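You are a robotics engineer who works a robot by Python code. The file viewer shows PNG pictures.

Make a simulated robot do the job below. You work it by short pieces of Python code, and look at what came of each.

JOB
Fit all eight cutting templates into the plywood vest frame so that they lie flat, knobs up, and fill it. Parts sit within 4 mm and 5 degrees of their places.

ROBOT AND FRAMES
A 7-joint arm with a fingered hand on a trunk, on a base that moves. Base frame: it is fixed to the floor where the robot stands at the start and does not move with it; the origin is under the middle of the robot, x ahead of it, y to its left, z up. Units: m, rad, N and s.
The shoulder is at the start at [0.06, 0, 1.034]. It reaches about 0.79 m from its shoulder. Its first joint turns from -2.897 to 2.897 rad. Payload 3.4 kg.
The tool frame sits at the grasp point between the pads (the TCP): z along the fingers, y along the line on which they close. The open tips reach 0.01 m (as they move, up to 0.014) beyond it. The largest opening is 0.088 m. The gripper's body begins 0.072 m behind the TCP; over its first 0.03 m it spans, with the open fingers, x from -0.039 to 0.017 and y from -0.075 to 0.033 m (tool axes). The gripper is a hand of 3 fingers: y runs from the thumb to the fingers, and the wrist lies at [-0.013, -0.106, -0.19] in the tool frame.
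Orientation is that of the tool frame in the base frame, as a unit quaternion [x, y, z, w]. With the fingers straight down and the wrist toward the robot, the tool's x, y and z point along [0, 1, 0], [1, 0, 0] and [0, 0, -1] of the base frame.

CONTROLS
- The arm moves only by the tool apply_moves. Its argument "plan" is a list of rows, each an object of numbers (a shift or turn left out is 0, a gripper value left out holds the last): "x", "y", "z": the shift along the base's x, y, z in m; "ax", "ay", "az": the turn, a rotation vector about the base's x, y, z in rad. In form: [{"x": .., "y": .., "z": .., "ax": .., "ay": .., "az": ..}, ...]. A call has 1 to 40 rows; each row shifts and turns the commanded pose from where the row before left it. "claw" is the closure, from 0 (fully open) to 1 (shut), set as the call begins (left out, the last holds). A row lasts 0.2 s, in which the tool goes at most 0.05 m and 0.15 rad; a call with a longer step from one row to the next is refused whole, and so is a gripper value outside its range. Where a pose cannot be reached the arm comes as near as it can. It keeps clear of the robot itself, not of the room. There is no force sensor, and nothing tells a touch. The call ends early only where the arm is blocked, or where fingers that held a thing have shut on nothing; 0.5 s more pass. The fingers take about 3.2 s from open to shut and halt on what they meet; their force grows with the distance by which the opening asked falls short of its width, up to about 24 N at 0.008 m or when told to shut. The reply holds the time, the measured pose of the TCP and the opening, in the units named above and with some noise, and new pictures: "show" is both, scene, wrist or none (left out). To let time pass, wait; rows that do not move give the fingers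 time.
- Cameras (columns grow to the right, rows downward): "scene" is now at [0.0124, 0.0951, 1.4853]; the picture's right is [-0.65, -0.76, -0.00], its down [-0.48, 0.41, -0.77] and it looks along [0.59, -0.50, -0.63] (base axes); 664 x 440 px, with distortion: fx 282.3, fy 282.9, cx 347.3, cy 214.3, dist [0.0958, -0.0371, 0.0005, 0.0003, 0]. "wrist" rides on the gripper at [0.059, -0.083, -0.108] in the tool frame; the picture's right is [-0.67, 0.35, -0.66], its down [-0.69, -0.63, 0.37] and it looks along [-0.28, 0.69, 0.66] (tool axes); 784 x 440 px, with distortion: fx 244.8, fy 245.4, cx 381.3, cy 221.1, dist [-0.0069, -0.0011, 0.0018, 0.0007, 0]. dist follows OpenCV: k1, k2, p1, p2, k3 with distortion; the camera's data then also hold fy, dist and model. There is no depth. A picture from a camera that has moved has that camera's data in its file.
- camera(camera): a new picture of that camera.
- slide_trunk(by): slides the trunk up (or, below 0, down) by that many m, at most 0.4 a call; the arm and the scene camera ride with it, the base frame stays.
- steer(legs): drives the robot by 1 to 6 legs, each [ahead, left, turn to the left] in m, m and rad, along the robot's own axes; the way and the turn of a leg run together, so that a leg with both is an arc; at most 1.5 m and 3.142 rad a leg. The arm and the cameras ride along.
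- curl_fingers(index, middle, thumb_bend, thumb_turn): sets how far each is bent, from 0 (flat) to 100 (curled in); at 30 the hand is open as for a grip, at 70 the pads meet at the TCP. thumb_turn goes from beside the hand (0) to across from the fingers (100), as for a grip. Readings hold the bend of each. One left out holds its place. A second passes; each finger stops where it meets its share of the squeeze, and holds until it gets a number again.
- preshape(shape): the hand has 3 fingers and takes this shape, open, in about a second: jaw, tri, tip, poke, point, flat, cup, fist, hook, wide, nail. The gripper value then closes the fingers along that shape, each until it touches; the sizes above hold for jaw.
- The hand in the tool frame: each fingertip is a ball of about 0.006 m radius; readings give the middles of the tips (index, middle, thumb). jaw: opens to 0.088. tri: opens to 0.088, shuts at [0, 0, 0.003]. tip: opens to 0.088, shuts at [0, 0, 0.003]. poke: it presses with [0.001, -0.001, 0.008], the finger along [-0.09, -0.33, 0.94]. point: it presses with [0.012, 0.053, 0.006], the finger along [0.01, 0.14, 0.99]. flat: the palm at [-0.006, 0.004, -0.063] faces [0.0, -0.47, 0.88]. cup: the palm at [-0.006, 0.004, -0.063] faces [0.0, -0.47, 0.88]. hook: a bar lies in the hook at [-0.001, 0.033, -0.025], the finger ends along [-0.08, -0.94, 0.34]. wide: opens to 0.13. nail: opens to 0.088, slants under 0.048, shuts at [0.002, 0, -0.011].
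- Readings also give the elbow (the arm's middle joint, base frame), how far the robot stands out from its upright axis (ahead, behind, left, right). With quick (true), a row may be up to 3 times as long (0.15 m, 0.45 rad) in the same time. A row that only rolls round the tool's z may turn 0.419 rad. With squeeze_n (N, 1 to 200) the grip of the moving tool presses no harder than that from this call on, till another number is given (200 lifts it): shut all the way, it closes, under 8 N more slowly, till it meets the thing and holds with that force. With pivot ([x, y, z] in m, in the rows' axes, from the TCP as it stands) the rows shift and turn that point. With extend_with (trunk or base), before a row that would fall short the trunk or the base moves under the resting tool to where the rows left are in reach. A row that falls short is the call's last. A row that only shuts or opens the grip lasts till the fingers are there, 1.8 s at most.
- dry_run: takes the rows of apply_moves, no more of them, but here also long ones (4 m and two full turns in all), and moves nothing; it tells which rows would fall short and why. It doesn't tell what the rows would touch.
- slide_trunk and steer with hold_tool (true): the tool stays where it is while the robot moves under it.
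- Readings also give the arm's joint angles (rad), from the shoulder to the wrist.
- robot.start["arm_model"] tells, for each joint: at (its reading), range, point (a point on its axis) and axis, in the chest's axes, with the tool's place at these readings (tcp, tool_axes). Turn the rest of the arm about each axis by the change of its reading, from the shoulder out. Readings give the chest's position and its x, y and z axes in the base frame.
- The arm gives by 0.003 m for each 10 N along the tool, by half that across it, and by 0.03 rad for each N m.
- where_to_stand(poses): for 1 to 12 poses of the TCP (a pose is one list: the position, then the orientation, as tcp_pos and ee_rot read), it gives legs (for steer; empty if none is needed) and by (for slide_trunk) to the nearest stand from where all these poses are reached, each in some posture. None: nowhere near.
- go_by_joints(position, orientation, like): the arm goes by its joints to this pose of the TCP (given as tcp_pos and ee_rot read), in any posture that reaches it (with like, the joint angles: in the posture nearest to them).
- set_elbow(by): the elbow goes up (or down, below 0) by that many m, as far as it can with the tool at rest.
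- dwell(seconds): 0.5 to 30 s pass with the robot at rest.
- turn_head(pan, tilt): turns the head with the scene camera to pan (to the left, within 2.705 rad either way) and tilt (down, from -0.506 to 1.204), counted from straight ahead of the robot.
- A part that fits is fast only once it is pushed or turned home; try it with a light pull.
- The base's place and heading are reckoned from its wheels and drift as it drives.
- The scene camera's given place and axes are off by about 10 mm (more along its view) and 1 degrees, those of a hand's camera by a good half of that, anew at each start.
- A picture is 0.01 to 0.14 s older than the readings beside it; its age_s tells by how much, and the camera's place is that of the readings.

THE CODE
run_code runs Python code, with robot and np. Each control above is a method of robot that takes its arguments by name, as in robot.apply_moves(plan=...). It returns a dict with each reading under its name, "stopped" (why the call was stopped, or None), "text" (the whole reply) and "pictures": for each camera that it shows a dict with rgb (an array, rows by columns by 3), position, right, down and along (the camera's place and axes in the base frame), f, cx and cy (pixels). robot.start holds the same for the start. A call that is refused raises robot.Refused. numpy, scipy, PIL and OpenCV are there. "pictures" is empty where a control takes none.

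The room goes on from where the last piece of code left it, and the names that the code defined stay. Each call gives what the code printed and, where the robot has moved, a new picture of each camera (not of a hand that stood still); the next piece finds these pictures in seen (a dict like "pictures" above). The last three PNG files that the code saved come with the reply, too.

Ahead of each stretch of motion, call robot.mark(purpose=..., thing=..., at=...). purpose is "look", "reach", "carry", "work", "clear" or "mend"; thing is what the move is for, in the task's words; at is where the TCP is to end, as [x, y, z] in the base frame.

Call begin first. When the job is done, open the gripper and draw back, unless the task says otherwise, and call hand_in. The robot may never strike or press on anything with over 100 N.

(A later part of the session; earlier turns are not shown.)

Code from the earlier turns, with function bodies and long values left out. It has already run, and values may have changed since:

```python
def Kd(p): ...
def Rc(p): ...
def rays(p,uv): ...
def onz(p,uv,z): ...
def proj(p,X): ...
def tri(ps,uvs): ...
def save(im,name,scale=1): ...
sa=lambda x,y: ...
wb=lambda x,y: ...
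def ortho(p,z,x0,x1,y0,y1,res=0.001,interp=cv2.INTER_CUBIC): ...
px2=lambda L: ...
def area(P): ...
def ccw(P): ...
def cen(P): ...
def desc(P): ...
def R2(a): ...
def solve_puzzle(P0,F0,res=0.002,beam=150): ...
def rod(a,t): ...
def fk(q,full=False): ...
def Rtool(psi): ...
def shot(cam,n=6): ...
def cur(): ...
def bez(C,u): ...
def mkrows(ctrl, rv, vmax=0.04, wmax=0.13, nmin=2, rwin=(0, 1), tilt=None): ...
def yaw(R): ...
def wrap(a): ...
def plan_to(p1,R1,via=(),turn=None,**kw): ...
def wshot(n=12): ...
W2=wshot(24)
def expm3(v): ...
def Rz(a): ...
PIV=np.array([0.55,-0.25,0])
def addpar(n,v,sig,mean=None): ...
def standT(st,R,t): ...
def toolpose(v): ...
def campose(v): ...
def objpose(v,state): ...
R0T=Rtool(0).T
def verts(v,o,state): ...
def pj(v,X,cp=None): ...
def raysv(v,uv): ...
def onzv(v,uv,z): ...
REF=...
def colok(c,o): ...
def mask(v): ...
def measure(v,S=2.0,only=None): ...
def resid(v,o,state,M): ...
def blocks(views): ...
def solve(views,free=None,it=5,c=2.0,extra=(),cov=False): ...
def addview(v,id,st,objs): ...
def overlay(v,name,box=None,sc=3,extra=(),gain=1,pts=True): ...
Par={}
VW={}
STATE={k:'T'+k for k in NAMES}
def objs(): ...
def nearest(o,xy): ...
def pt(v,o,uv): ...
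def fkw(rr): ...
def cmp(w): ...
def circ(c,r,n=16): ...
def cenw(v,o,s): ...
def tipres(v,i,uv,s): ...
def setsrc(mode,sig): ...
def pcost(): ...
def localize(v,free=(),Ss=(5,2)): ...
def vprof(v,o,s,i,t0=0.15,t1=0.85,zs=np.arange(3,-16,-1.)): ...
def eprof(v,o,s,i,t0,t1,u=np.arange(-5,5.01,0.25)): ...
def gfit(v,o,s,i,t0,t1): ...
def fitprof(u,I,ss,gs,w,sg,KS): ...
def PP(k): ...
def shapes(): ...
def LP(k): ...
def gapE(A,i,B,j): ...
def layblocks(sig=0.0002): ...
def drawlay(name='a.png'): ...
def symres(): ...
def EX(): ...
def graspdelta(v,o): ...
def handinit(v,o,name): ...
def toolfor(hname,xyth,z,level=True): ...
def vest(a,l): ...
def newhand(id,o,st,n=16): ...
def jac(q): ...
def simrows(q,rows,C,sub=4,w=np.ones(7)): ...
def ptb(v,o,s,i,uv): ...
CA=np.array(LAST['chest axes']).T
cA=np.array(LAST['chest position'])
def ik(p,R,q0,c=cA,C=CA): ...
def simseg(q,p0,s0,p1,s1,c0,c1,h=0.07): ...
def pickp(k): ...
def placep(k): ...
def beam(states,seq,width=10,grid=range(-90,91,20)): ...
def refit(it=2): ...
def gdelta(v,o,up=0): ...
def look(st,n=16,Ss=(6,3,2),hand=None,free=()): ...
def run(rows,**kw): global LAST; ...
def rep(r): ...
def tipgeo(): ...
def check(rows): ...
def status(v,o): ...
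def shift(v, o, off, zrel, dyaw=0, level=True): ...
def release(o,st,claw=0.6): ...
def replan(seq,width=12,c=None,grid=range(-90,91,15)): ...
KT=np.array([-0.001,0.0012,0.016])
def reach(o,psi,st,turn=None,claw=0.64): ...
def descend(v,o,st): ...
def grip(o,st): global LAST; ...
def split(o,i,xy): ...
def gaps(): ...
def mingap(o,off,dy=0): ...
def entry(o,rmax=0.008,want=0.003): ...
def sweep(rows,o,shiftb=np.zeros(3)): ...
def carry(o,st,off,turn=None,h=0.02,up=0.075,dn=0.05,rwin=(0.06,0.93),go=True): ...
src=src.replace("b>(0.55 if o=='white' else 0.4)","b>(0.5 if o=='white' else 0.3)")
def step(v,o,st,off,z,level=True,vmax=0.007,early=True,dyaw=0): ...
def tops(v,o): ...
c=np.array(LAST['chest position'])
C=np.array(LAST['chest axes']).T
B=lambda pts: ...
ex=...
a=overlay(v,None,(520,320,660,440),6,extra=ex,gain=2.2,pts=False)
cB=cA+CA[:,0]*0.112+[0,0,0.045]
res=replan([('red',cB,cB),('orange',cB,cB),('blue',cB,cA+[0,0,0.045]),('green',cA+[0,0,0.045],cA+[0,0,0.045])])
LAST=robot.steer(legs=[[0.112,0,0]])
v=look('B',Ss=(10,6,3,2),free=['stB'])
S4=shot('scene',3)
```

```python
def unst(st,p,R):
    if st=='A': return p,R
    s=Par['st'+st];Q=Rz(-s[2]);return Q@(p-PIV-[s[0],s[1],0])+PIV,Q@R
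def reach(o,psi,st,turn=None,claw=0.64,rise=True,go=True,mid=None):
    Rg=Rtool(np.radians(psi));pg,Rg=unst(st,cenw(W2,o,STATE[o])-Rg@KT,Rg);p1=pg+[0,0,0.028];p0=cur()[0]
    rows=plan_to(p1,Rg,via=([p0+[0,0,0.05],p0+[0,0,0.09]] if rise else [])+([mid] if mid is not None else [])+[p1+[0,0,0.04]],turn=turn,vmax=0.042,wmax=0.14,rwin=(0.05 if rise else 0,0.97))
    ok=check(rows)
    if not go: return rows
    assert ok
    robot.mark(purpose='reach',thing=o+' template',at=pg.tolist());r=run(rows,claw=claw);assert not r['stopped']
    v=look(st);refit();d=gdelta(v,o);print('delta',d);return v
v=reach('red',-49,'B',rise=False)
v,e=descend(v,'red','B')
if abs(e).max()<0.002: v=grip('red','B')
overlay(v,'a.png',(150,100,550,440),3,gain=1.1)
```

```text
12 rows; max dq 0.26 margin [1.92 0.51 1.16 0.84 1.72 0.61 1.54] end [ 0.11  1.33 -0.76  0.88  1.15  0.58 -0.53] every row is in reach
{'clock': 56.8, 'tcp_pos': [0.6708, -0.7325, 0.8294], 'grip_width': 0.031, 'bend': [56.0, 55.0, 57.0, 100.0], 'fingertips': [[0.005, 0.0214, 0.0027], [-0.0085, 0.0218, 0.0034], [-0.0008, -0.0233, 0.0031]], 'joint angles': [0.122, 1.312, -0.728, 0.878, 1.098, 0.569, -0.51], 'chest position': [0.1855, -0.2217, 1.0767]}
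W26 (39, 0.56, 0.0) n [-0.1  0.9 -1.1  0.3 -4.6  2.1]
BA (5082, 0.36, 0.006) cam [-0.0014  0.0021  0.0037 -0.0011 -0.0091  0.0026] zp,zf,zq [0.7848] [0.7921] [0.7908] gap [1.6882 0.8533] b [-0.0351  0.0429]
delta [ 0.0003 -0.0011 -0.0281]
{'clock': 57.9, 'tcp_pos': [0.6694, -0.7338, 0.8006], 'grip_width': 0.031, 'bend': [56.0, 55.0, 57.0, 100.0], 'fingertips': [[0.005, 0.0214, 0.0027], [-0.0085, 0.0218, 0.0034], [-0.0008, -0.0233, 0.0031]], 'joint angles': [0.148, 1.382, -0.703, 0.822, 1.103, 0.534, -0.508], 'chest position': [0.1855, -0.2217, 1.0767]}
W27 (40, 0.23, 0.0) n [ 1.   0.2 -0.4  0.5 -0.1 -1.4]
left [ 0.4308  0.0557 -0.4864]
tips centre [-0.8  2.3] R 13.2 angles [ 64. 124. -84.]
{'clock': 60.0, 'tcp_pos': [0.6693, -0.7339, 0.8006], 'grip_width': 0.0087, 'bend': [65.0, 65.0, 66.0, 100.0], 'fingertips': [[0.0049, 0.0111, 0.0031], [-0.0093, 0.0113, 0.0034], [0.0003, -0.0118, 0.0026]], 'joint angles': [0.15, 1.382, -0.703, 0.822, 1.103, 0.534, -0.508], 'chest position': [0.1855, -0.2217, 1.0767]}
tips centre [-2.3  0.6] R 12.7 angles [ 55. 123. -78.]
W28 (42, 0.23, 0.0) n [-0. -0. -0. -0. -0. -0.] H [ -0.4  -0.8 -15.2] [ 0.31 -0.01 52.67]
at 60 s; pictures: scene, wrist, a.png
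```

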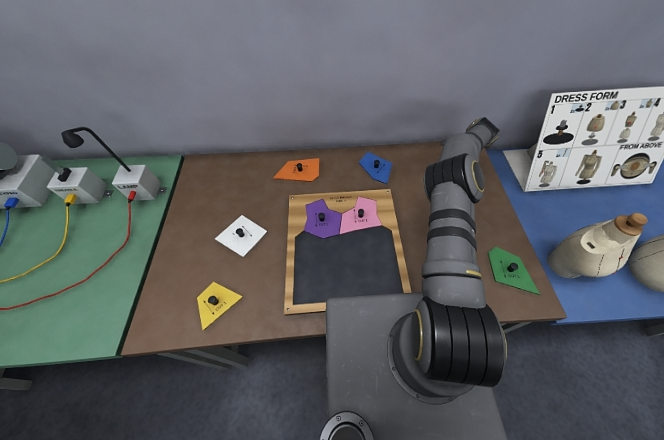

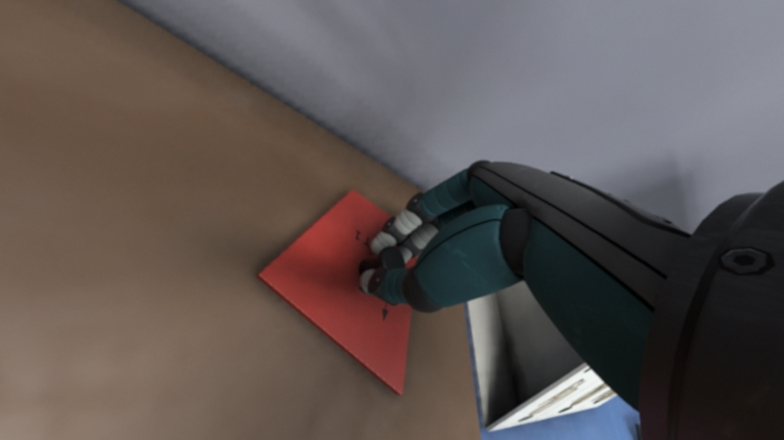

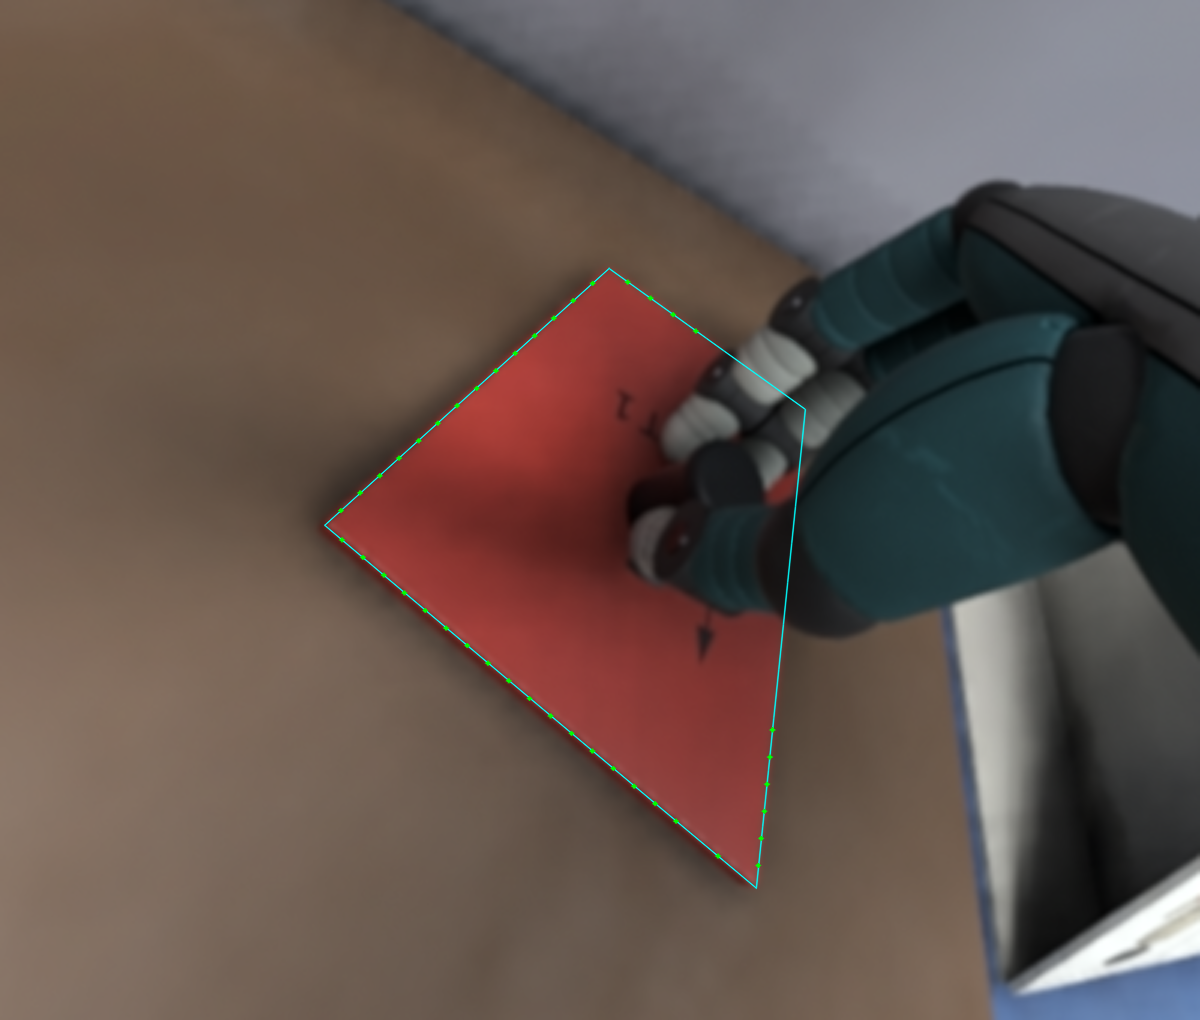

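```python
def shelf(rows,o=None):
    p,R=cur();c=np.array(LAST['chest position']);C=np.array(LAST['chest axes']).T
    pts=[((0.059,-0.083,-0.108),0.035),((0,0.02,-0.03),0.025),((-0.01,-0.02,-0.09),0.055),((-0.013,-0.106,-0.19),0.07),((0,-0.04,-0.03),0.02)]
    if o:
        s=Par[STATE[o]];pts+=[(R0T@x,0.005) for x in PP(o)@Rz(s[5])[:,:2].T+s[:3]]
    w=9
    for r in rows:
        p=p+[r.get(k,0) for k in 'xyz'];R=expm3([r.get(k,0) for k in('ax','ay','az')])@R
        for x,rad in pts:
            u=C.T@(p+R@np.array(x)-c);w=min(w,np.linalg.norm(u-np.clip(u,[-0.2,-0.11,-0.237],[0.175,0.19,-0.153]))-rad)
    print('clear of shelf',round(w,3));return w>0.015
def carry(o,st,off,turn=None,h=0.02,up=0.075,dn=0.05,rwin=(0.06,0.93),go=True,mid=None):
    L=Par['L'+o].copy();L[:2]+=vest(*off);p1,R1=unst(st,*toolfor(STATE[o],L,Par['zf'][0]+h,level=False));p0=cur()[0]
    rows=plan_to(p1,R1,via=([p0+[0,0,up*0.6],p0+[0,0,up]] if up else [])+([mid] if mid is not None else [])+[p1+[0,0,dn],p1+[0,0,dn*0.6]],turn=turn,vmax=0.035,wmax=0.135,rwin=rwin)
    ok=check(rows)&sweep(rows,o)&shelf(rows,o)
    if not go: return rows
    assert ok
    robot.mark(purpose='carry',thing=o+' template',at=toolfor(STATE[o],Par['L'+o],Par['zq'][0],level=False)[0].tolist())
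    r=run(rows);tipgeo();assert not r['stopped']
    v=look(st,hand=o,Ss=(12,8,5,3,2));refit();status(v,o);return v
off=entry('red',want=0.004)
v=carry('red','B',off,turn=np.radians(191),h=0.016,dn=0.04);overlay(v,'a.png',(0,0,600,440),2.2)
```

```text
entry [ 0.0036 -0.0032] min gap 4.13
36 rows; max dq 0.23 margin [2.42 0.68 1.86 0.56 1.6  0.91 0.38] end [-0.44  0.66  0.21  1.96  0.42  1.01 -2.58] every row is in reach
clear of knobs (np.float64(0.0201), 'pink', 24) of frame/pieces 0.0107
clear of shelf 0.035
{'clock': 68.4, 'tcp_pos': [0.5142, -0.1152, 0.8234], 'grip_width': 0.0087, 'bend': [64.0, 65.0, 67.0, 100.0], 'fingertips': [[0.0054, 0.0117, 0.0042], [-0.0093, 0.0113, 0.0034], [0.0003, -0.0118, 0.0026]], 'joint angles': [-0.511, 0.653, 0.134, 1.96, 0.466, 1.031, -2.613], 'chest position': [0.1853, -0.2189, 1.0768]}
tips centre [-1.7  0.9] R 12.9 angles [ 57. 126. -81.]
W29 (128, 0.62, 0.0) n [ 0.5 -1.3  1.1 -1.   4.   2.5] H [ -0.1  -0.9 -15.8] [-1.35  0.67 52.73]
BA (5292, 0.36, 0.006) cam [-0.0014  0.0021  0.0035 -0.0011 -0.0092  0.0027] zp,zf,zq [0.7848] [0.7921] [0.7908] gap [1.682  0.8531] b [-0.0337  0.0391]
red off(along,left) mm [ 4.39 -3.19] yaw 0.16 top-zf 17.0 corners [18.3 16.9 16.  16.6]
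  gaps  Fi0:4.0/4.2 Fi14:5.1/5.2
at 68 s; pictures: scene, wrist, a.png
```

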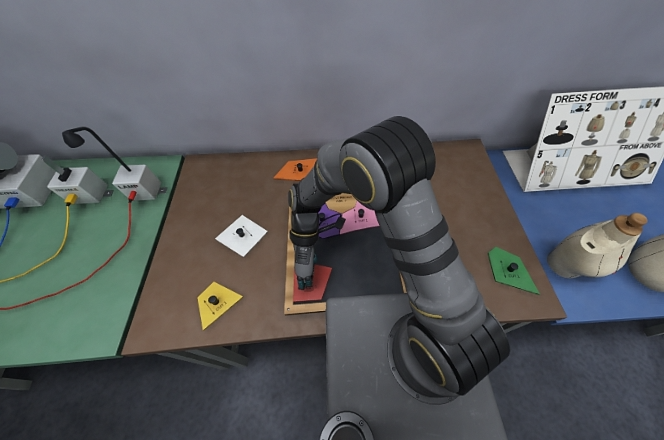

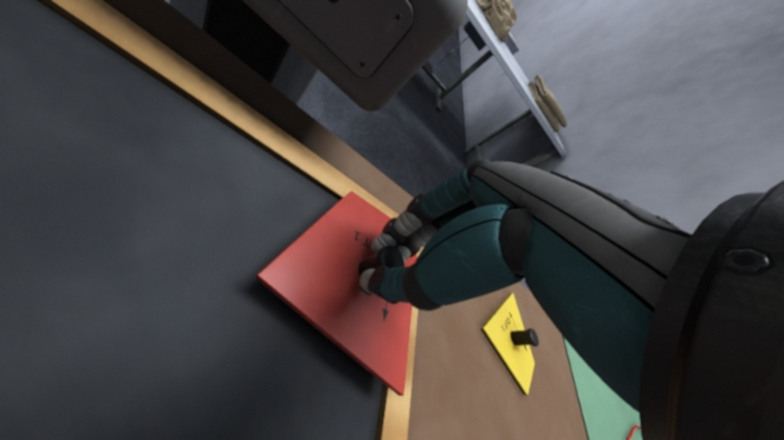

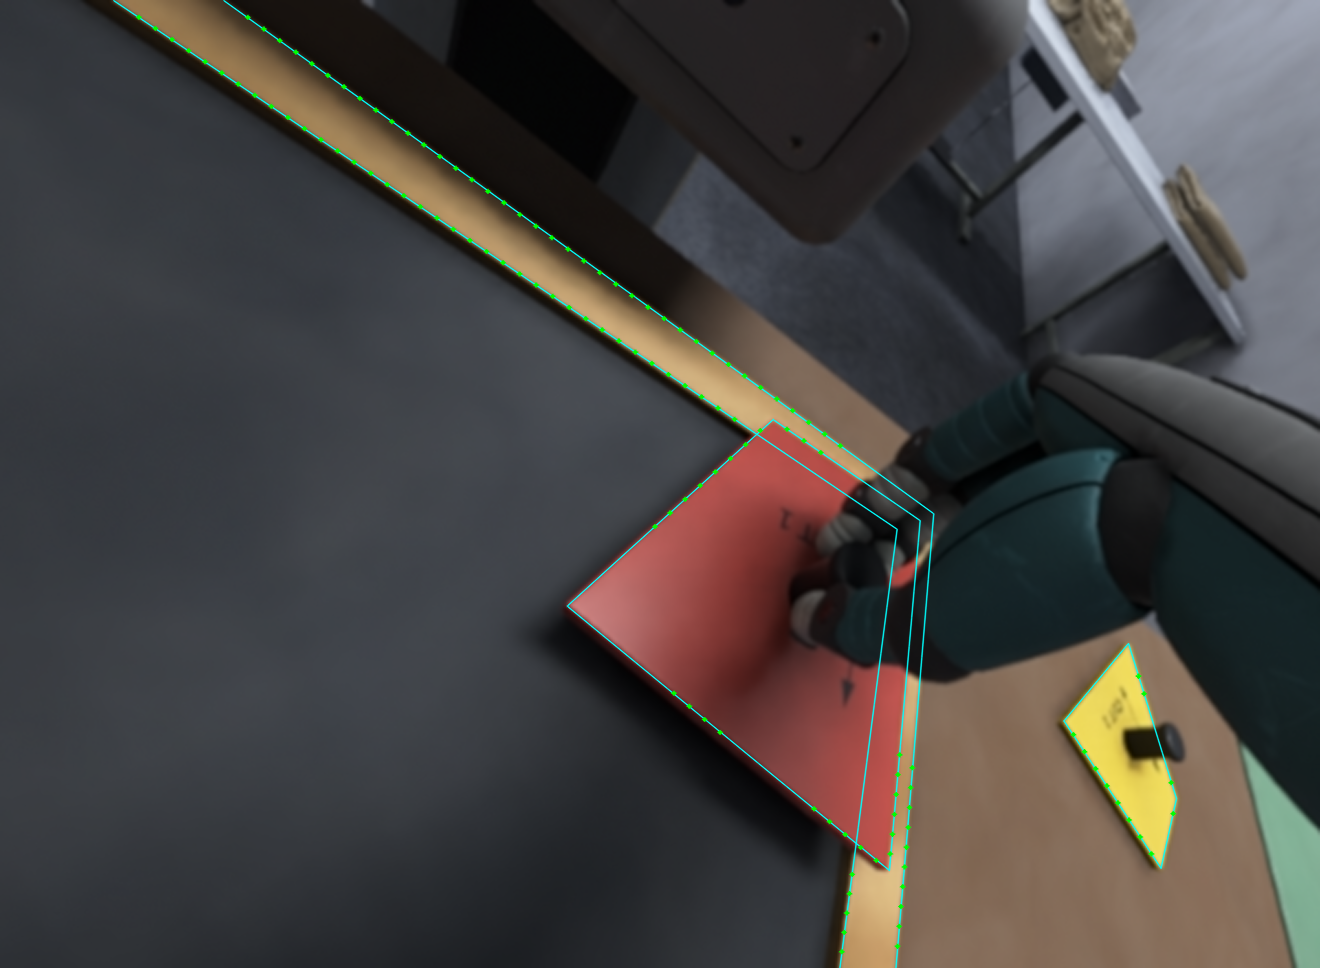

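```python
src=src.replace("def colok(c,o):\n","""def colok(c,o):
    if o in('red','pink','purple','blue','green','yellow'):
        a=c-c.mean();r=np.array(REF[o])-np.mean(REF[o]);na=np.linalg.norm(a)
        if na>20 and a@r/na/np.linalg.norm(r)>(0.99 if o=='yellow' else 0.985 if o=='red' else 0.97) and np.linalg.norm(c)>0.35*np.linalg.norm(REF[o]): return True
""");exec(src)
localize(v,[STATE['red']],(2,));status(v,'red')
v=step(v,'red','B',(0.0025,-0.0025),-0.0005)
if tops(v,'red').max()<0.002:
    v=step(v,'red','B',(-0.0008,0.0008),-0.0013,level=False,vmax=0.004,early=False)
overlay(v,'a.png',(150,100,560,440),3,gain=1.3,pts=False)
```

```text
red off(along,left) mm [ 4.34 -3.04] yaw 0.14 top-zf 17.0 corners [18.2 16.4 16.1 17.3]
  gaps  Fi0:3.9/4.1 Fi14:5.1/5.2
move [ -1.2   1.2 -17.5] [ 0.16  0.97 -0.14]
{'clock': 69.6, 'tcp_pos': [0.5136, -0.1148, 0.8063], 'grip_width': 0.0086, 'bend': [64.0, 65.0, 67.0, 100.0], 'fingertips': [[0.0054, 0.0117, 0.0042], [-0.0093, 0.0113, 0.0034], [0.0003, -0.0118, 0.0026]], 'joint angles': [-0.508, 0.717, 0.14, 1.932, 0.468, 1.011, -2.625], 'chest position': [0.1853, -0.2189, 1.0769]}
tips centre [-1.7  0.9] R 12.9 angles [ 57. 126. -81.]
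W30 (142, 0.54, 0.0) n [-0.1 -0.6  0.9 -2.2  4.6  2. ] H [  0.3  -0.3 -15.6] [-0.07  1.5  52.41]
red off(along,left) mm [ 2.48 -2.16] yaw 0.06 top-zf -0.2 corners [-0.4 -0.9 -0.   0.7]
  gaps  Fi0:3.1/3.1 Fi14:3.3/3.3
move [-1.8  4.  -1.1] [-0.    0.   -0.06]
{'clock': 70.3, 'tcp_pos': [0.5117, -0.1123, 0.8061], 'grip_width': 0.0086, 'bend': [64.0, 66.0, 67.0, 100.0], 'fingertips': [[0.0054, 0.0117, 0.0042], [-0.0088, 0.0102, 0.0042], [0.0003, -0.0118, 0.0026]], 'joint angles': [-0.511, 0.717, 0.145, 1.939, 0.469, 1.002, -2.623], 'chest position': [0.1853, -0.2191, 1.0769]}
tips centre [-0.6  0.7] R 12.5 angles [ 61. 131. -86.]
W31 (143, 0.54, 0.0) n [ 0.  -0.5  0.4 -1.   3.3  3.4] H [ -0.2  -0.2 -14.8] [ 0.13  1.23 52.65]
red off(along,left) mm [ 0.67 -0.64] yaw 0.3 top-zf -0.1 corners [-0.6 -0.8  0.2  0.7]
  gaps  Fi0:1.3/1.8 Fi14:1.3/1.6
at 70 s; pictures: scene, wrist, a.png
```

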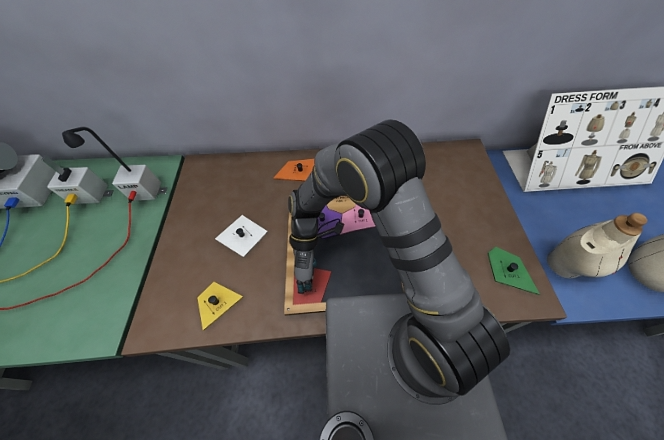

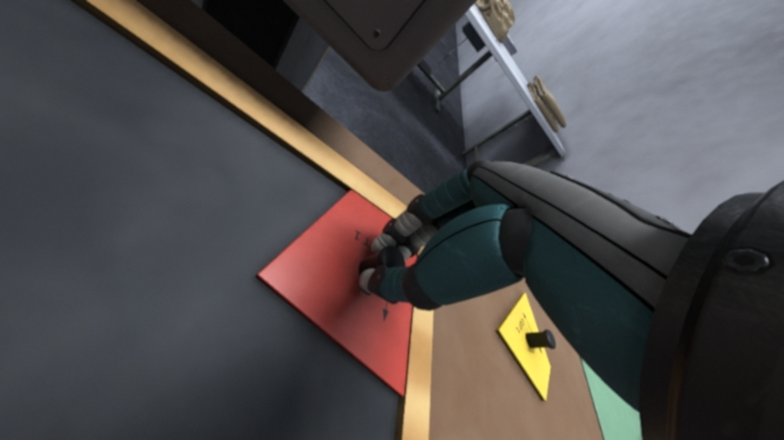

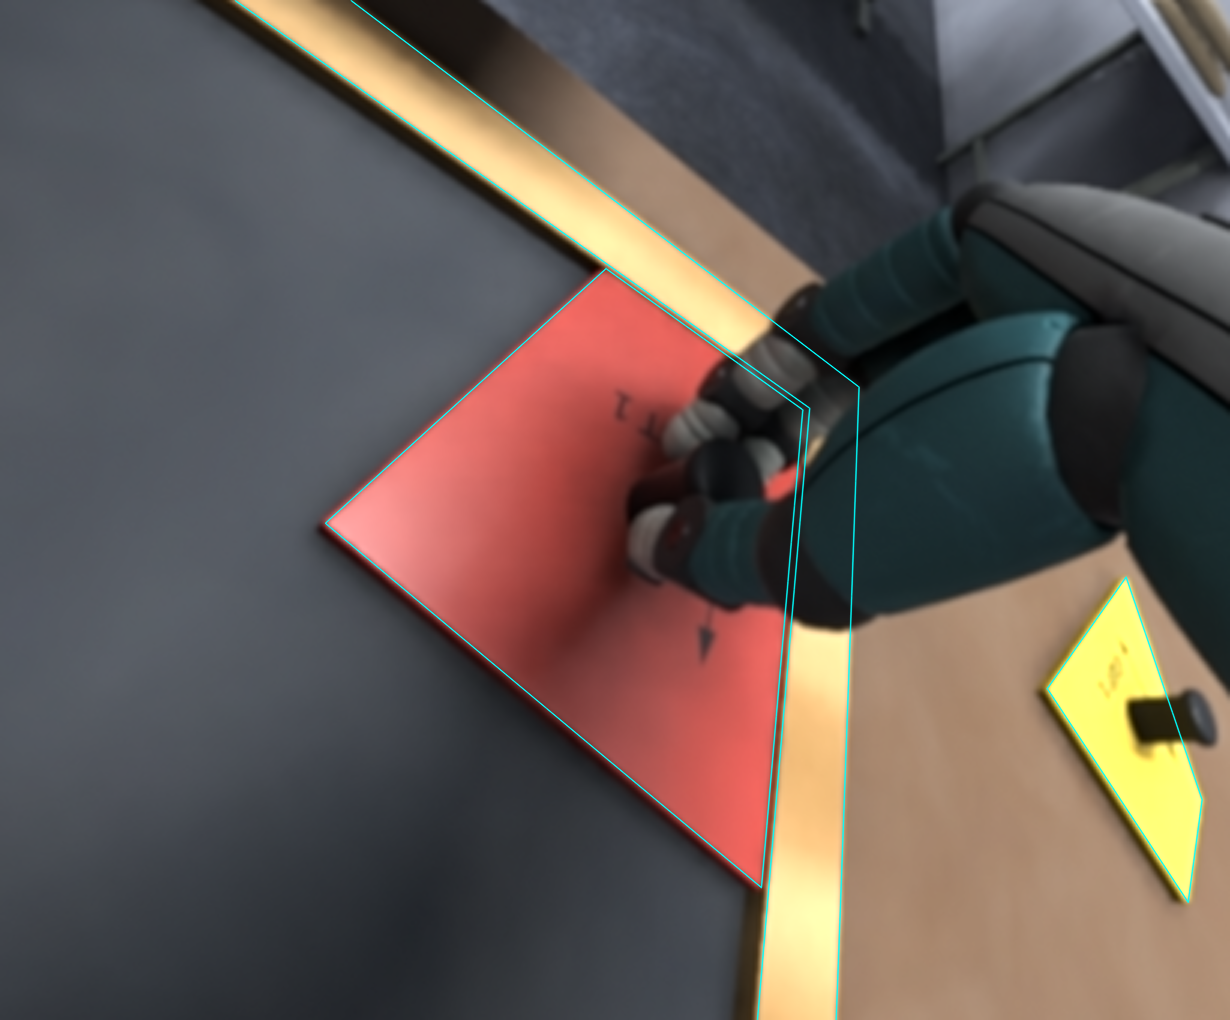

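```python
def flatfit(v,o):
    h=STATE[o];R,t=objpose(v,h);addpar('Qtmp',[t[0],t[1],np.arctan2(R[1,0],R[0,0])],np.r_[.01,.01,.1])
    u=dict(v);STATE[o]='Qtmp';u['objs']=objs();u['M']={((a,'Qtmp') if a==o else (a,s)):M for (a,s),M in v['M'].items()}
    n0=Par['n'+v['id']].copy();print('flat fit',solve([u],free=lambda n:n in('Qtmp','n'+v['id'])),'rms',np.std(resid(u,o,'Qtmp',u['M'][(o,'Qtmp')])).round(2),'vs',np.std(resid(v,o,h,v['M'][(o,h)])).round(2));status(u,o)
    STATE[o]=h;Par['n'+v['id']][:]=n0;return R2(-Par['ax'][2])@(Par['Qtmp'][:2]-Par['L'+o][:2]),wrap(Par['Qtmp'][2]-Par['L'+o][2])
print(flatfit(v,'red'))
for w in (VW['W27'],VW['W28'],v):
    k=[x for x in w['M'] if x[0]=='red'][0];Mm=w['M'][k];r_=resid(w,*k,Mm)*Mm[:,5]
    for i in range(4): print(w['id'],i,r_[Mm[:,0]==i].round(2))
```

```text
flat fit (143, 0.83, 0.0) rms 0.66 vs 0.37
red off(along,left) mm [-0.43  0.35] yaw 0.09 top-zf -1.3 corners [-1.3 -1.3 -1.3 -1.3]
  gaps  Fi0:0.6/0.6 Fi14:0.3/0.4
(array([-0.0004,  0.0003]), np.float64(0.0016465791130384488))
W27 0 [ 0.01  0.03  0.04  0.02 -0.13]
W27 1 [ 0.02 -0.02 -0.01]
W27 2 [-0.03  0.01 -0.04  0.    0.08  0.04 -0.   -0.   -0.04  0.04  0.03 -0.05 -0.02]
W27 3 [-0.03 -0.07 -0.12 -0.02 -0.03 -0.07 -0.11  0.05  0.01  0.02  0.02 -0.06  0.06  0.06  0.1   0.03  0.06  0.11 -0.05]
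W28 0 [ 0.05  0.05 -0.09 -0.04 -0.02  0.03]
W28 1 [ 0.03  0.01 -0.06  0.03]
W28 2 [-0.02 -0.07 -0.06  0.02  0.02  0.01  0.09  0.01  0.01  0.09  0.01  0.04 -0.12 -0.05]
W28 3 [ 0.06  0.09  0.06 -0.06 -0.05 -0.05  0.04  0.   -0.03 -0.11 -0.03  0.02 -0.01  0.03 -0.05  0.    0.01  0.09]
W31 0 [ 0.05 -0.07 -0.07  0.01  0.06  0.02]
W31 1 [-0.12 -0.1   0.09  0.12]
W31 2 [-0.05  0.04  0.04  0.05  0.01 -0.03 -0.06 -0.06 -0.1  -0.05  0.07  0.07  0.08]
W31 3 [ 0.14  0.16  0.11  0.16  0.03  0.01  0.04 -0.04 -0.21 -0.22 -0.19  0.01  0.04  0.03  0.06  0.02 -0.04 -0.08 -0.01 -0.09]
at 70 s; pictures: none, as the robot has not moved
```

```python
d=vest(-0.0008,0.0008);run([dict(x=float(d[0]),y=float(d[1]),z=-0.0002)])
v=look('B',hand='red');status(v,'red');flatfit(v,'red')
v=release('red','B',claw=0.64)
cB=np.array(LAST['chest position']);cC=cA+[0,0,0.045]
res=replan([('orange',cB,cB),('blue',cB,cC),('green',cC,cC),('yellow',cC,cC),('white',cC,cC)])
res=replan([('orange',cB,cB),('blue',cB,cB),('green',cB,cB),('yellow',cB,cB),('white',cB,cB)])
res=replan([('green',cB,cB),('orange',cB,cB),('blue',cB,cB),('yellow',cB,cB),('white',cB,cB)])
res=replan([('blue',cB,cB),('green',cB,cB),('orange',cB,cB),('yellow',cB,cB),('white',cB,cB)])
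res=replan([('yellow',cB,cB),('orange',cB,cB),('blue',cB,cB),('green',cB,cB),('white',cB,cB)])
```

```text
{'clock': 70.6, 'tcp_pos': [0.5116, -0.1121, 0.806], 'grip_width': 0.0087, 'bend': [64.0, 66.0, 67.0, 100.0], 'fingertips': [[0.0054, 0.0117, 0.0042], [-0.0088, 0.0102, 0.0042], [0.0003, -0.0118, 0.0026]], 'joint angles': [-0.511, 0.717, 0.145, 1.939, 0.469, 1.0, -2.621], 'chest position': [0.1853, -0.2192, 1.0769]}
W32 (142, 0.54, 0.0) n [ 0.1 -0.5  0.4 -1.   3.3  3.4] H [ -0.4  -0.1 -14.7] [ 0.17  1.18 52.74]
red off(along,left) mm [ 0.67 -0.55] yaw 0.39 top-zf -0.1 corners [-0.6 -0.7  0.2  0.8]
  gaps  Fi0:1.2/1.8 Fi14:1.2/1.6
flat fit (142, 0.88, 0.0) rms 0.73 vs 0.4
red off(along,left) mm [-0.43  0.43] yaw 0.19 top-zf -1.3 corners [-1.3 -1.3 -1.3 -1.3]
  gaps  Fi0:0.4/0.6 Fi14:0.3/0.4
{'clock': 71.5, 'tcp_pos': [0.5107, -0.1099, 0.8036], 'grip_width': 0.0145, 'bend': [61.0, 63.0, 63.0, 100.0], 'fingertips': [[0.0049, 0.0148, 0.0034], [-0.0097, 0.0136, 0.0042], [-0.0001, -0.0163, 0.0034]], 'joint angles': [-0.513, 0.723, 0.147, 1.939, 0.471, 0.997, -2.621], 'chest position': [0.1853, -0.2188, 1.0768]}
W33 (156, 0.76, 0.0) n [-0.1  0.7  0.4  2.4  1.1 -1.4]
BA (5895, 0.37, 0.005) cam [-0.0013  0.0022  0.0032  0.     -0.0087  0.0027] zp,zf,zq [0.7847] [0.792] [0.7908] gap [1.6331 0.833 ] b [-0.0286  0.0237]
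red off(along,left) mm [-0.37  0.29] yaw 0.25 top-zf -1.3 corners [-1.3 -1.3 -1.3 -1.3]
  gaps  Fi0:0.4/0.9 Fi14:0.2/0.3
39.966547525910656
   orange 15 115 [-0.51  1.32 -0.37  0.78  0.95  0.57 -0.85] [-0.03  0.7  -0.09  1.94  0.49  1.11 -2.85] [0.16 0.33 0.04] [0.19 0.16 0.08]
   blue -9 -150 [-0.14  1.05 -0.3   1.3   1.24  0.41 -1.29] [-1.45  1.53 -1.31  1.92  0.98  1.45  1.85] [0.1  0.23 0.1 ] [0.17 0.53 0.  ]
   green -128 -121 [-0.48  1.4  -1.22  1.93  1.12  0.62  0.66] [-1.29  1.61 -1.35  1.07  0.89  1.6   1.96] [0.1  0.42 0.02] [ 0.1   0.41 -0.02]
   yellow -40 -81 [-1.84  1.58 -1.3   1.14  0.83  1.02  1.24] [-1.98  1.4  -1.24  2.18  0.99  0.83  1.15] [ 0.09  0.4  -0.01] [0.1  0.39 0.01]
   white -12 128 [-1.27  1.47 -1.05  0.94  0.94  0.6   0.35] [-0.36  1.07 -0.25  1.24  0.6   1.45 -2.74] [0.1  0.41 0.01] [0.24 0.26 0.04]
43.33176290459154
   orange 15 115 [-0.51  1.32 -0.37  0.78  0.95  0.57 -0.85] [-0.03  0.7  -0.09  1.94  0.49  1.11 -2.85] [0.16 0.33 0.04] [0.19 0.16 0.08]
   blue -54 -195 [-0.69  1.34 -1.    1.29  1.05  0.47  0.14] [-1.53  1.47 -1.27  2.26  1.19  1.7   2.29] [0.21 0.22 0.04] [0.12 0.29 0.02]
   green -155 -149 [-0.47  1.48 -1.27  2.11  1.12  0.8   0.93] [-1.56  1.55 -1.32  1.46  1.04  1.75  2.29] [0.11 0.2  0.01] [ 0.11  0.21 -0.  ]
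   yellow -44 -85 [-2.13  1.57 -1.31  1.28  0.83  1.15  1.43] [-2.43  1.39 -1.24  2.41  1.02  1.    1.4 ] [ 0.08  0.23 -0.01] [0.13 0.16 0.01]
   white 11 150 [-1.31  0.98 -0.52  1.56  1.06  0.15 -0.51] [-0.09  0.81  0.32  1.76  0.05  1.18 -2.71] [0.19 0.16 0.05] [0.18 0.29 0.15]
53.49559971625949
   blue -54 -195 [-0.7   1.34 -1.01  1.29  1.07  0.48  0.13] [-1.53  1.48 -1.28  2.26  1.19  1.7   2.28] [0.2  0.41 0.04] [0.12 0.28 0.02]
   green -155 -149 [-0.48  1.49 -1.27  2.11  1.13  0.8   0.93] [-1.56  1.56 -1.33  1.46  1.04  1.76  2.29] [0.11 0.2  0.01] [ 0.11  0.21 -0.  ]
   orange -30 70 [-0.89  1.55 -1.15  0.77  0.99  0.68  0.41] [-0.29  0.64 -0.51  2.21  1.19  1.03 -2.81] [ 0.09  0.23 -0.01] [0.31 0.2  0.04]
   yellow 136 95 [-1.09  1.13 -0.11  1.09  0.79  1.2  -2.17] [-0.61  0.49 -0.34  2.46  1.2   0.86 -2.9 ] [0.15 0.29 0.08] [0.19 0.1  0.12]
   white 56 -165 [-0.93  0.99 -0.25  1.41  1.32  0.55 -1.67] [-1.51  1.57 -1.35  1.75  1.09  1.74  2.2 ] [0.2  0.12 0.12] [ 0.2   0.26 -0.01]
47.78727336566847
   yellow 136 95 [-0.91  1.14  0.2   1.09  0.5   1.12 -2.06] [-0.18  0.46  0.07  2.46  1.03  0.71 -2.79] [0.15 0.46 0.08] [0.17 0.11 0.12]
   orange 15 115 [-0.51  1.32 -0.38  0.78  0.96  0.57 -0.86] [-0.05  0.7  -0.11  1.94  0.5   1.11 -2.85] [0.18 0.13 0.04] [0.19 0.15 0.08]
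   blue -54 -195 [-0.69  1.34 -1.    1.29  1.06  0.47  0.14] [-1.53  1.47 -1.27  2.26  1.19  1.7   2.29] [0.21 0.21 0.04] [0.12 0.28 0.02]
   green -155 -149 [-0.47  1.48 -1.27  2.11  1.12  0.8   0.93] [-1.56  1.55 -1.32  1.46  1.04  1.76  2.29] [0.11 0.2  0.01] [ 0.11  0.21 -0.  ]
   white 11 150 [-1.32  0.99 -0.54  1.56  1.11  0.16 -0.54] [-0.17  0.8   0.22  1.76  0.12  1.19 -2.77] [0.21 0.24 0.01] [0.19 0.24 0.15]
at 72 s; pictures: scene, wrist
```

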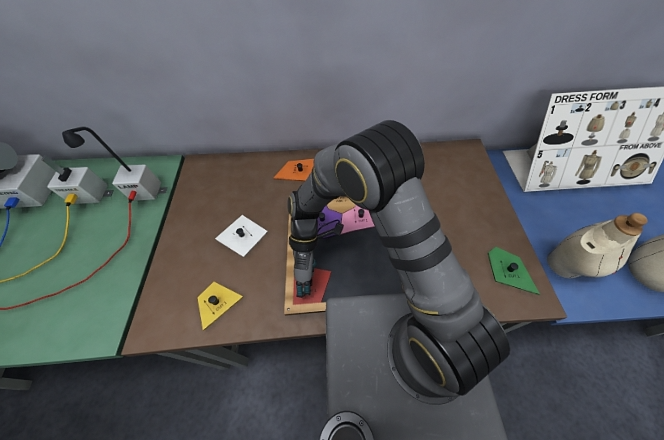

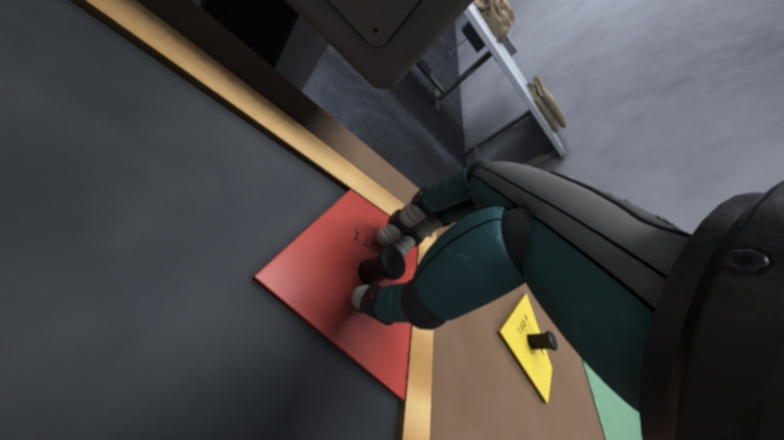

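```python
rows=reach('orange',8,'B',go=False);assert shelf(rows)
v=reach('orange',8,'B')
v,e=descend(v,'orange','B')
if abs(e).max()<0.002: v=grip('orange','B')
S5=shot('scene',3);addview(S5,'S5','B',[x for x in objs() if x[0]!='orange']);print(localize(S5,Ss=(3,2)));status(v,'red')
overlay(S5,'a.png',(260,170,440,330),6,pts=False)
```

```text
23 rows; max dq 0.2 margin [2.26 0.82 2.1  0.61 1.84 0.93 0.38] end [-0.59  1.24 -0.46  0.89  0.95  0.53 -0.71] every row is in reach
clear of shelf 0.05
23 rows; max dq 0.2 margin [2.26 0.82 2.1  0.61 1.84 0.93 0.38] end [-0.59  1.24 -0.46  0.89  0.95  0.53 -0.71] every row is in reach
{'clock': 76.9, 'tcp_pos': [0.886, -0.2442, 0.83], 'grip_width': 0.0293, 'bend': [55.0, 55.0, 56.0, 100.0], 'fingertips': [[0.0052, 0.0223, 0.0046], [-0.0085, 0.0215, 0.0038], [0.0005, -0.0232, 0.0031]], 'joint angles': [-0.588, 1.241, -0.45, 0.885, 0.932, 0.529, -0.695], 'chest position': [0.1866, -0.2189, 1.0761]}
W34 (75, 1.54, 0.12) n [ 1.5 -0.5 -1.3  0.3 -2.8 -4.6]
BA (5970, 0.38, 0.005) cam [-0.0013  0.0022  0.0034  0.0001 -0.0086  0.0027] zp,zf,zq [0.7847] [0.7921] [0.7908] gap [1.7239 0.8625] b [-0.0107  0.0212]
delta [-0.0015 -0.0006 -0.0279]
{'clock': 78.0, 'tcp_pos': [0.8855, -0.2466, 0.8014], 'grip_width': 0.0293, 'bend': [55.0, 55.0, 56.0, 100.0], 'fingertips': [[0.0052, 0.0223, 0.0046], [-0.0085, 0.0215, 0.0038], [0.0005, -0.0232, 0.0031]], 'joint angles': [-0.565, 1.304, -0.419, 0.85, 0.939, 0.494, -0.716], 'chest position': [0.1867, -0.2189, 1.0761]}
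W35 (80, 0.35, 0.0) n [ 0.7  0.  -0.8 -1.7 -0.4 -0.4]
left [ 1.3433 -0.1799  0.0491]
tips centre [-1.9  2.8] R 13.8 angles [ 64. 119. -79.]
{'clock': 80.1, 'tcp_pos': [0.8854, -0.2464, 0.8015], 'grip_width': 0.0095, 'bend': [61.0, 63.0, 68.0, 100.0], 'fingertips': [[0.005, 0.0132, 0.0036], [-0.0091, 0.0127, 0.0044], [-0.0007, -0.0097, 0.003]], 'joint angles': [-0.565, 1.304, -0.419, 0.85, 0.939, 0.494, -0.716], 'chest position': [0.1866, -0.2189, 1.0761]}
tips centre [-1.7  2.7] R 12.4 angles [ 57. 127. -85.]
W36 (81, 0.23, 0.0) n [ 0.7 -0.3 -0.  -0.1 -0.1 -0.6] H [  2.6  -0.  -16.2] [ 0.11 -0.04 -7.22]
(142, 0.62, 0.007)
red off(along,left) mm [-0.37  0.3 ] yaw 0.22 top-zf -1.3 corners [-1.3 -1.3 -1.3 -1.3]
  gaps  Fi0:0.4/0.9 Fi14:0.3/0.3
at 80 s; pictures: scene, wrist, a.png
```

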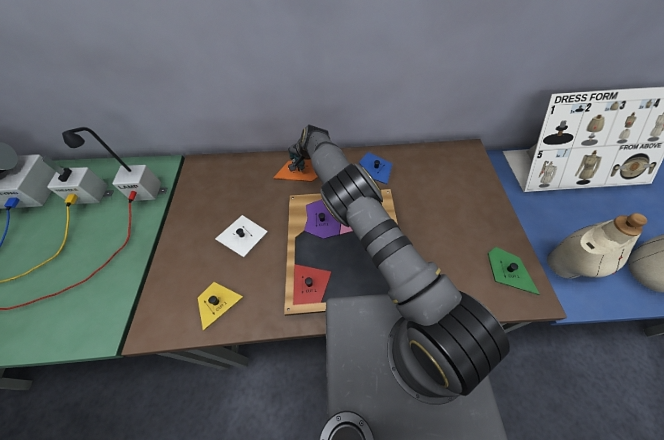

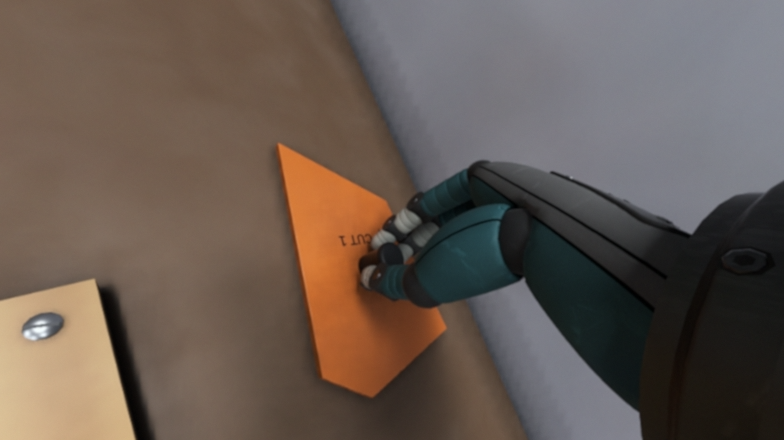

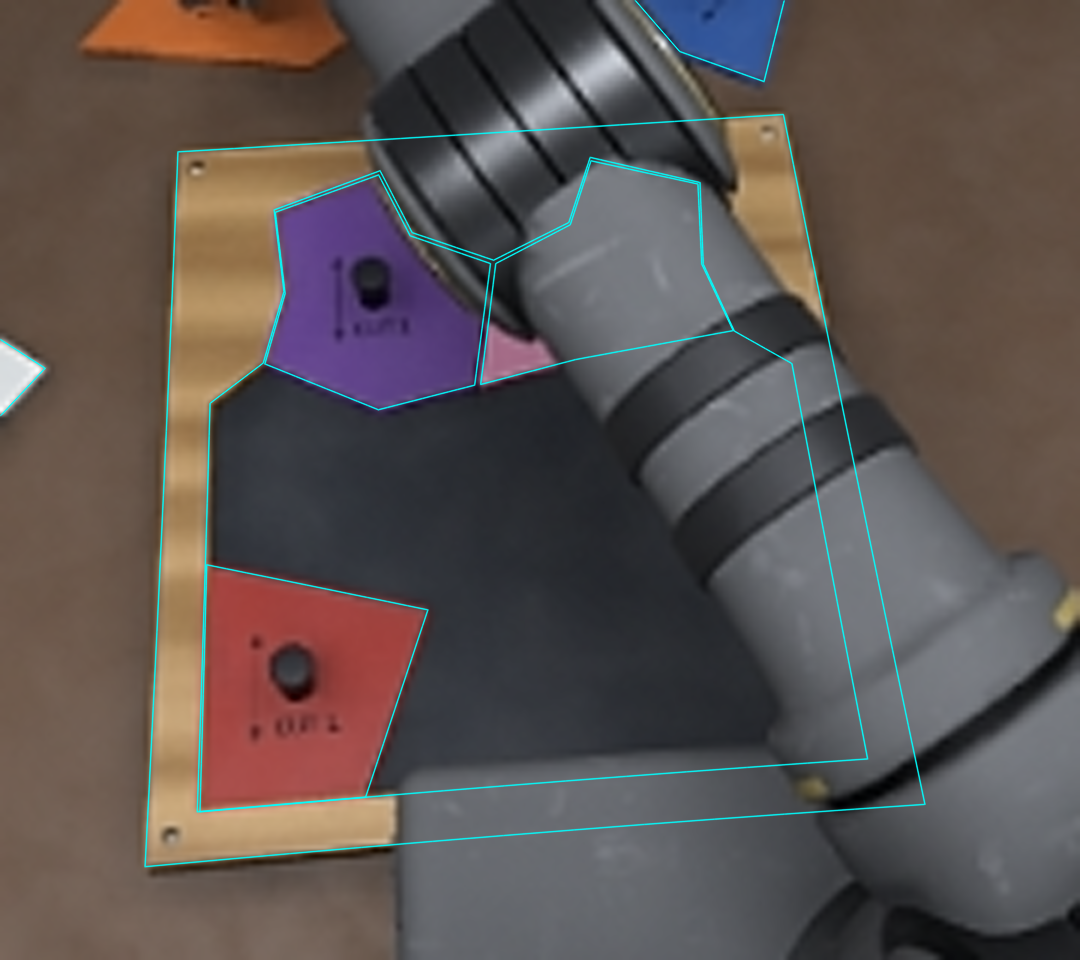

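```python
refit();off=entry('orange',want=0.004)
rows=carry('orange','B',off,h=0.018,dn=0.06,go=False)
v=carry('orange','B',off,h=0.018,dn=0.06);overlay(v,'a.png',(0,0,600,440),2.2)
```

```text
BA (6273, 0.38, 0.005) cam [-0.0013  0.0022  0.0036  0.     -0.0087  0.0027] zp,zf,zq [0.7847] [0.7921] [0.7908] gap [1.7365 0.8773] b [-0.004  0.017]
entry [-0.0032  0.0036] min gap 4.21
19 rows; max dq 0.24 margin [2.29 0.76 2.14 0.57 1.86 0.85 0.23] end [ 0.02  0.63 -0.06  1.99  0.53  1.09 -2.77] every row is in reach
clear of knobs (np.float64(0.0203), 'pink', 15) of frame/pieces 0.0129
clear of shelf 0.083
19 rows; max dq 0.24 margin [2.29 0.76 2.14 0.57 1.86 0.85 0.23] end [ 0.02  0.63 -0.06  1.99  0.53  1.09 -2.77] every row is in reach
clear of knobs (np.float64(0.0203), 'pink', 15) of frame/pieces 0.0129
clear of shelf 0.083
{'clock': 84.4, 'tcp_pos': [0.5155, -0.3229, 0.8271], 'grip_width': 0.0102, 'bend': [62.0, 67.0, 67.0, 100.0], 'fingertips': [[0.006, 0.0125, 0.0037], [-0.0096, 0.0092, 0.0029], [-0.0009, -0.0129, 0.0024]], 'joint angles': [-0.01, 0.627, -0.087, 1.995, 0.543, 1.098, -2.779], 'chest position': [0.1851, -0.2202, 1.0774]}
tips centre [0.4 0.4] R 13.3 angles [ 65. 139. -96.]
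W37 (249, 1.08, 0.06) n [ 0.3  0.1  0.1  3.1  0.4 -0.3] H [ -0.7   1.3 -16. ] [-5.6   1.23 -6.77]
BA (6522, 0.39, 0.006) cam [-0.0013  0.0022  0.0036  0.0002 -0.0084  0.0027] zp,zf,zq [0.7847] [0.7921] [0.7908] gap [1.6886 0.8834] b [-0.0038  0.0071]
orange off(along,left) mm [-2.97  1.18] yaw 0.64 top-zf 19.0 corners [20.8 23.7 26.8 16.6  9.6]
  gaps  pink:4.9/5.2 Fi12:4.1/4.3 Fi13:1.6/2.3
at 84 s; pictures: scene, wrist, a.png
```

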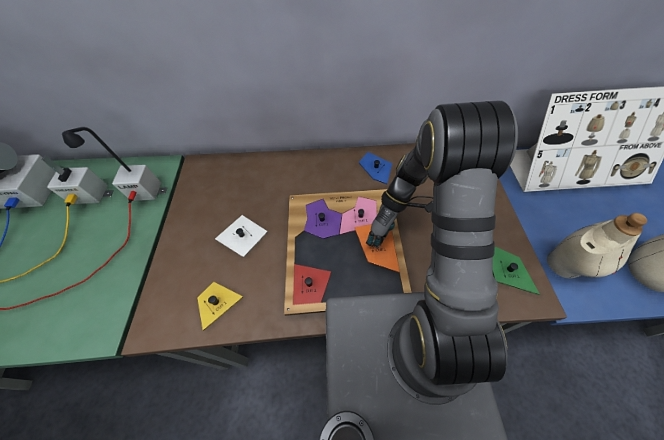

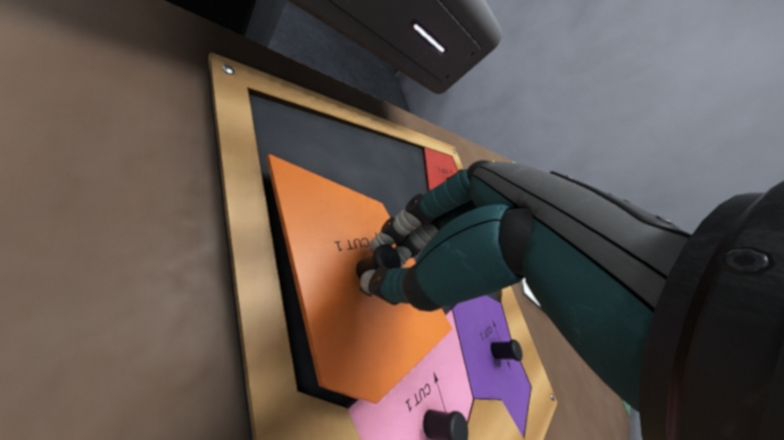

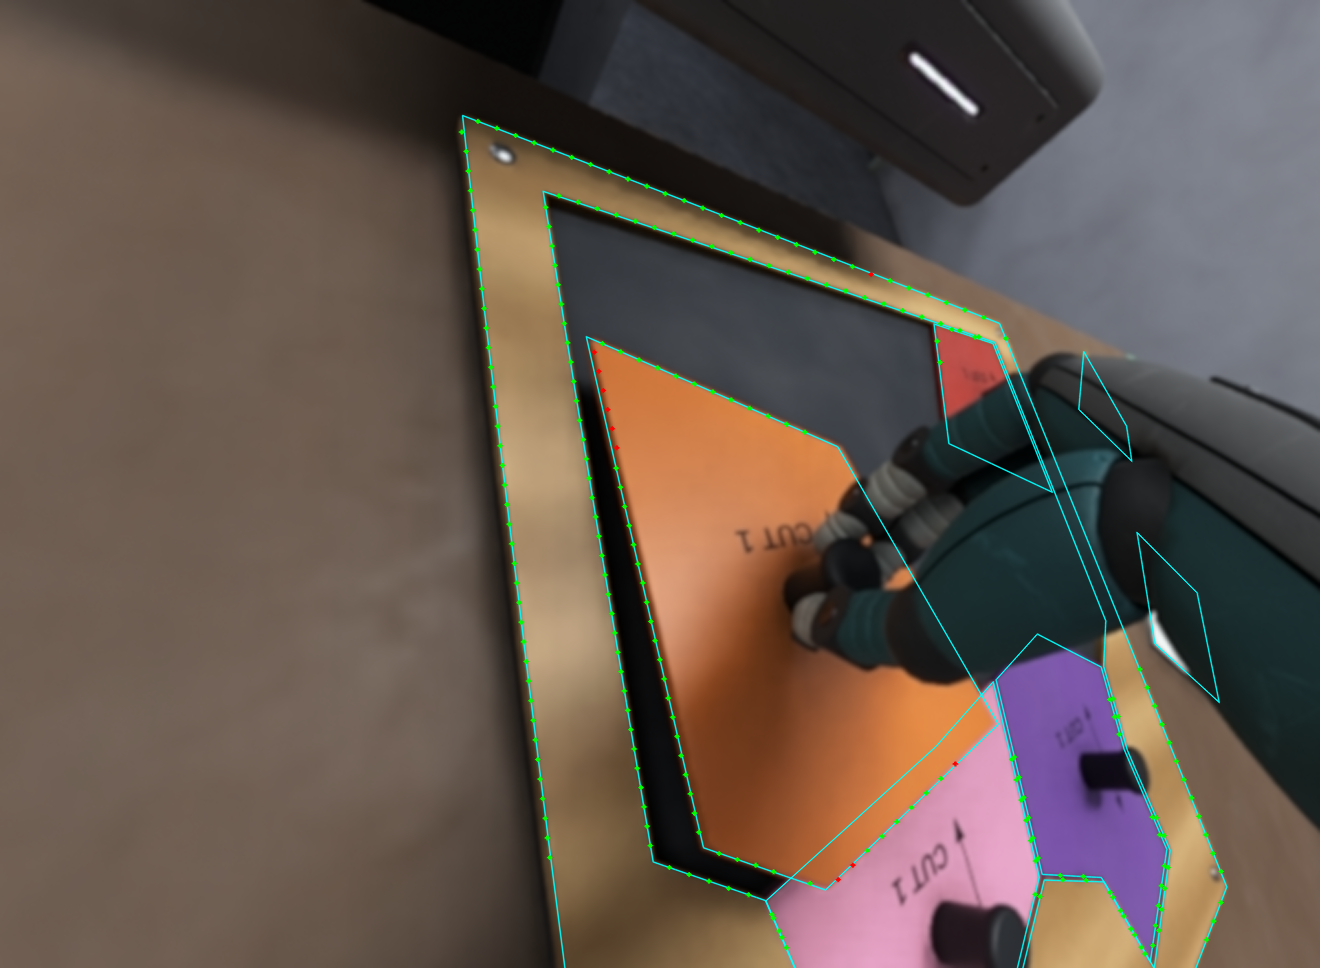

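```python
def showres(w,o):
    k=[x for x in w['M'] if x[0]==o][0];Mm=w['M'][k];r_=resid(w,*k,Mm)*Mm[:,5]
    for i in np.unique(Mm[:,0]): print(w['id'],i,r_[Mm[:,0]==i].round(1),'w',Mm[Mm[:,0]==i,8].mean().round(1),'g',Mm[Mm[:,0]==i,9].mean().round(1))
showres(v,'orange')
h=STATE['orange']
for _ in range(3):
    measure(v,3,only=['orange']);solve([v],free=lambda n:n==h,c=20)
showres(v,'orange');status(v,'orange');print(Par[h])
v2=wshot(4);print(np.abs(v2['rgb']-v['rgb']).mean())
save(np.hstack([v['rgb'][140:420,250:470],v2['rgb'][140:420,250:470],128+4*(v2['rgb']-v['rgb'])[140:420,250:470]]),'a.png',2.4)
```

```text
W37 0.0 [-0.1 -0.   0.3  0.1  0.6] w 1.3 g 0.9
W37 1.0 [-0.6 -0.5 -0.2 -0.2  0.   0.   0.1  0.2  0.5] w 0.0 g 0.2
W37 3.0 [-0.1 -0.  -0.   0.  -0.  -0.  -0.   0.1  0.   0.1  0.1 -0.1] w 0.0 g 0.0
W37 4.0 [ 2.   2.1  2.2  2.2  2.3  2.4  0.   0.  -0.1  0.  -0.  -0.   0.3 -0.  -0.1 -0.2  0.  -0.1 -0.2 -0.2 -0.2 -0.4 -0.4 -0.2 -0.4 -0.4] w 3.8 g 1.6
W37 0.0 [-0.   0.   0.5  0.2  0.7] w 1.3 g 1.0
W37 1.0 [-0.6 -0.4 -0.2 -0.1  0.   0.1  0.1  0.3  0.5] w 0.0 g 0.2
W37 3.0 [-0.1 -0.1 -0.1 -0.  -0.  -0.  -0.   0.1  0.1  0.1  0.1  0.1] w 0.0 g 0.1
W37 4.0 [ 1.3  1.4  1.5  1.5  1.6  1.7 -0.5 -0.8 -0.8 -0.5 -0.6 -0.6 -0.7 -0.3 -0.6 -0.6 -0.5 -0.6 -0.5 -0.7 -0.7 -0.5 -0.6 -0.8] w 3.8 g 1.6
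orange off(along,left) mm [-2.71  1.55] yaw 0.61 top-zf 18.7 corners [20.3 23.1 26.3 16.6  9.8]
  gaps  pink:4.6/4.8 Fi12:4.1/4.3 Fi13:2.0/2.6
[-0.0001  0.0007 -0.0162 -0.0946  0.0184 -0.1187]
2.9546556
at 84 s; pictures: a.png
```

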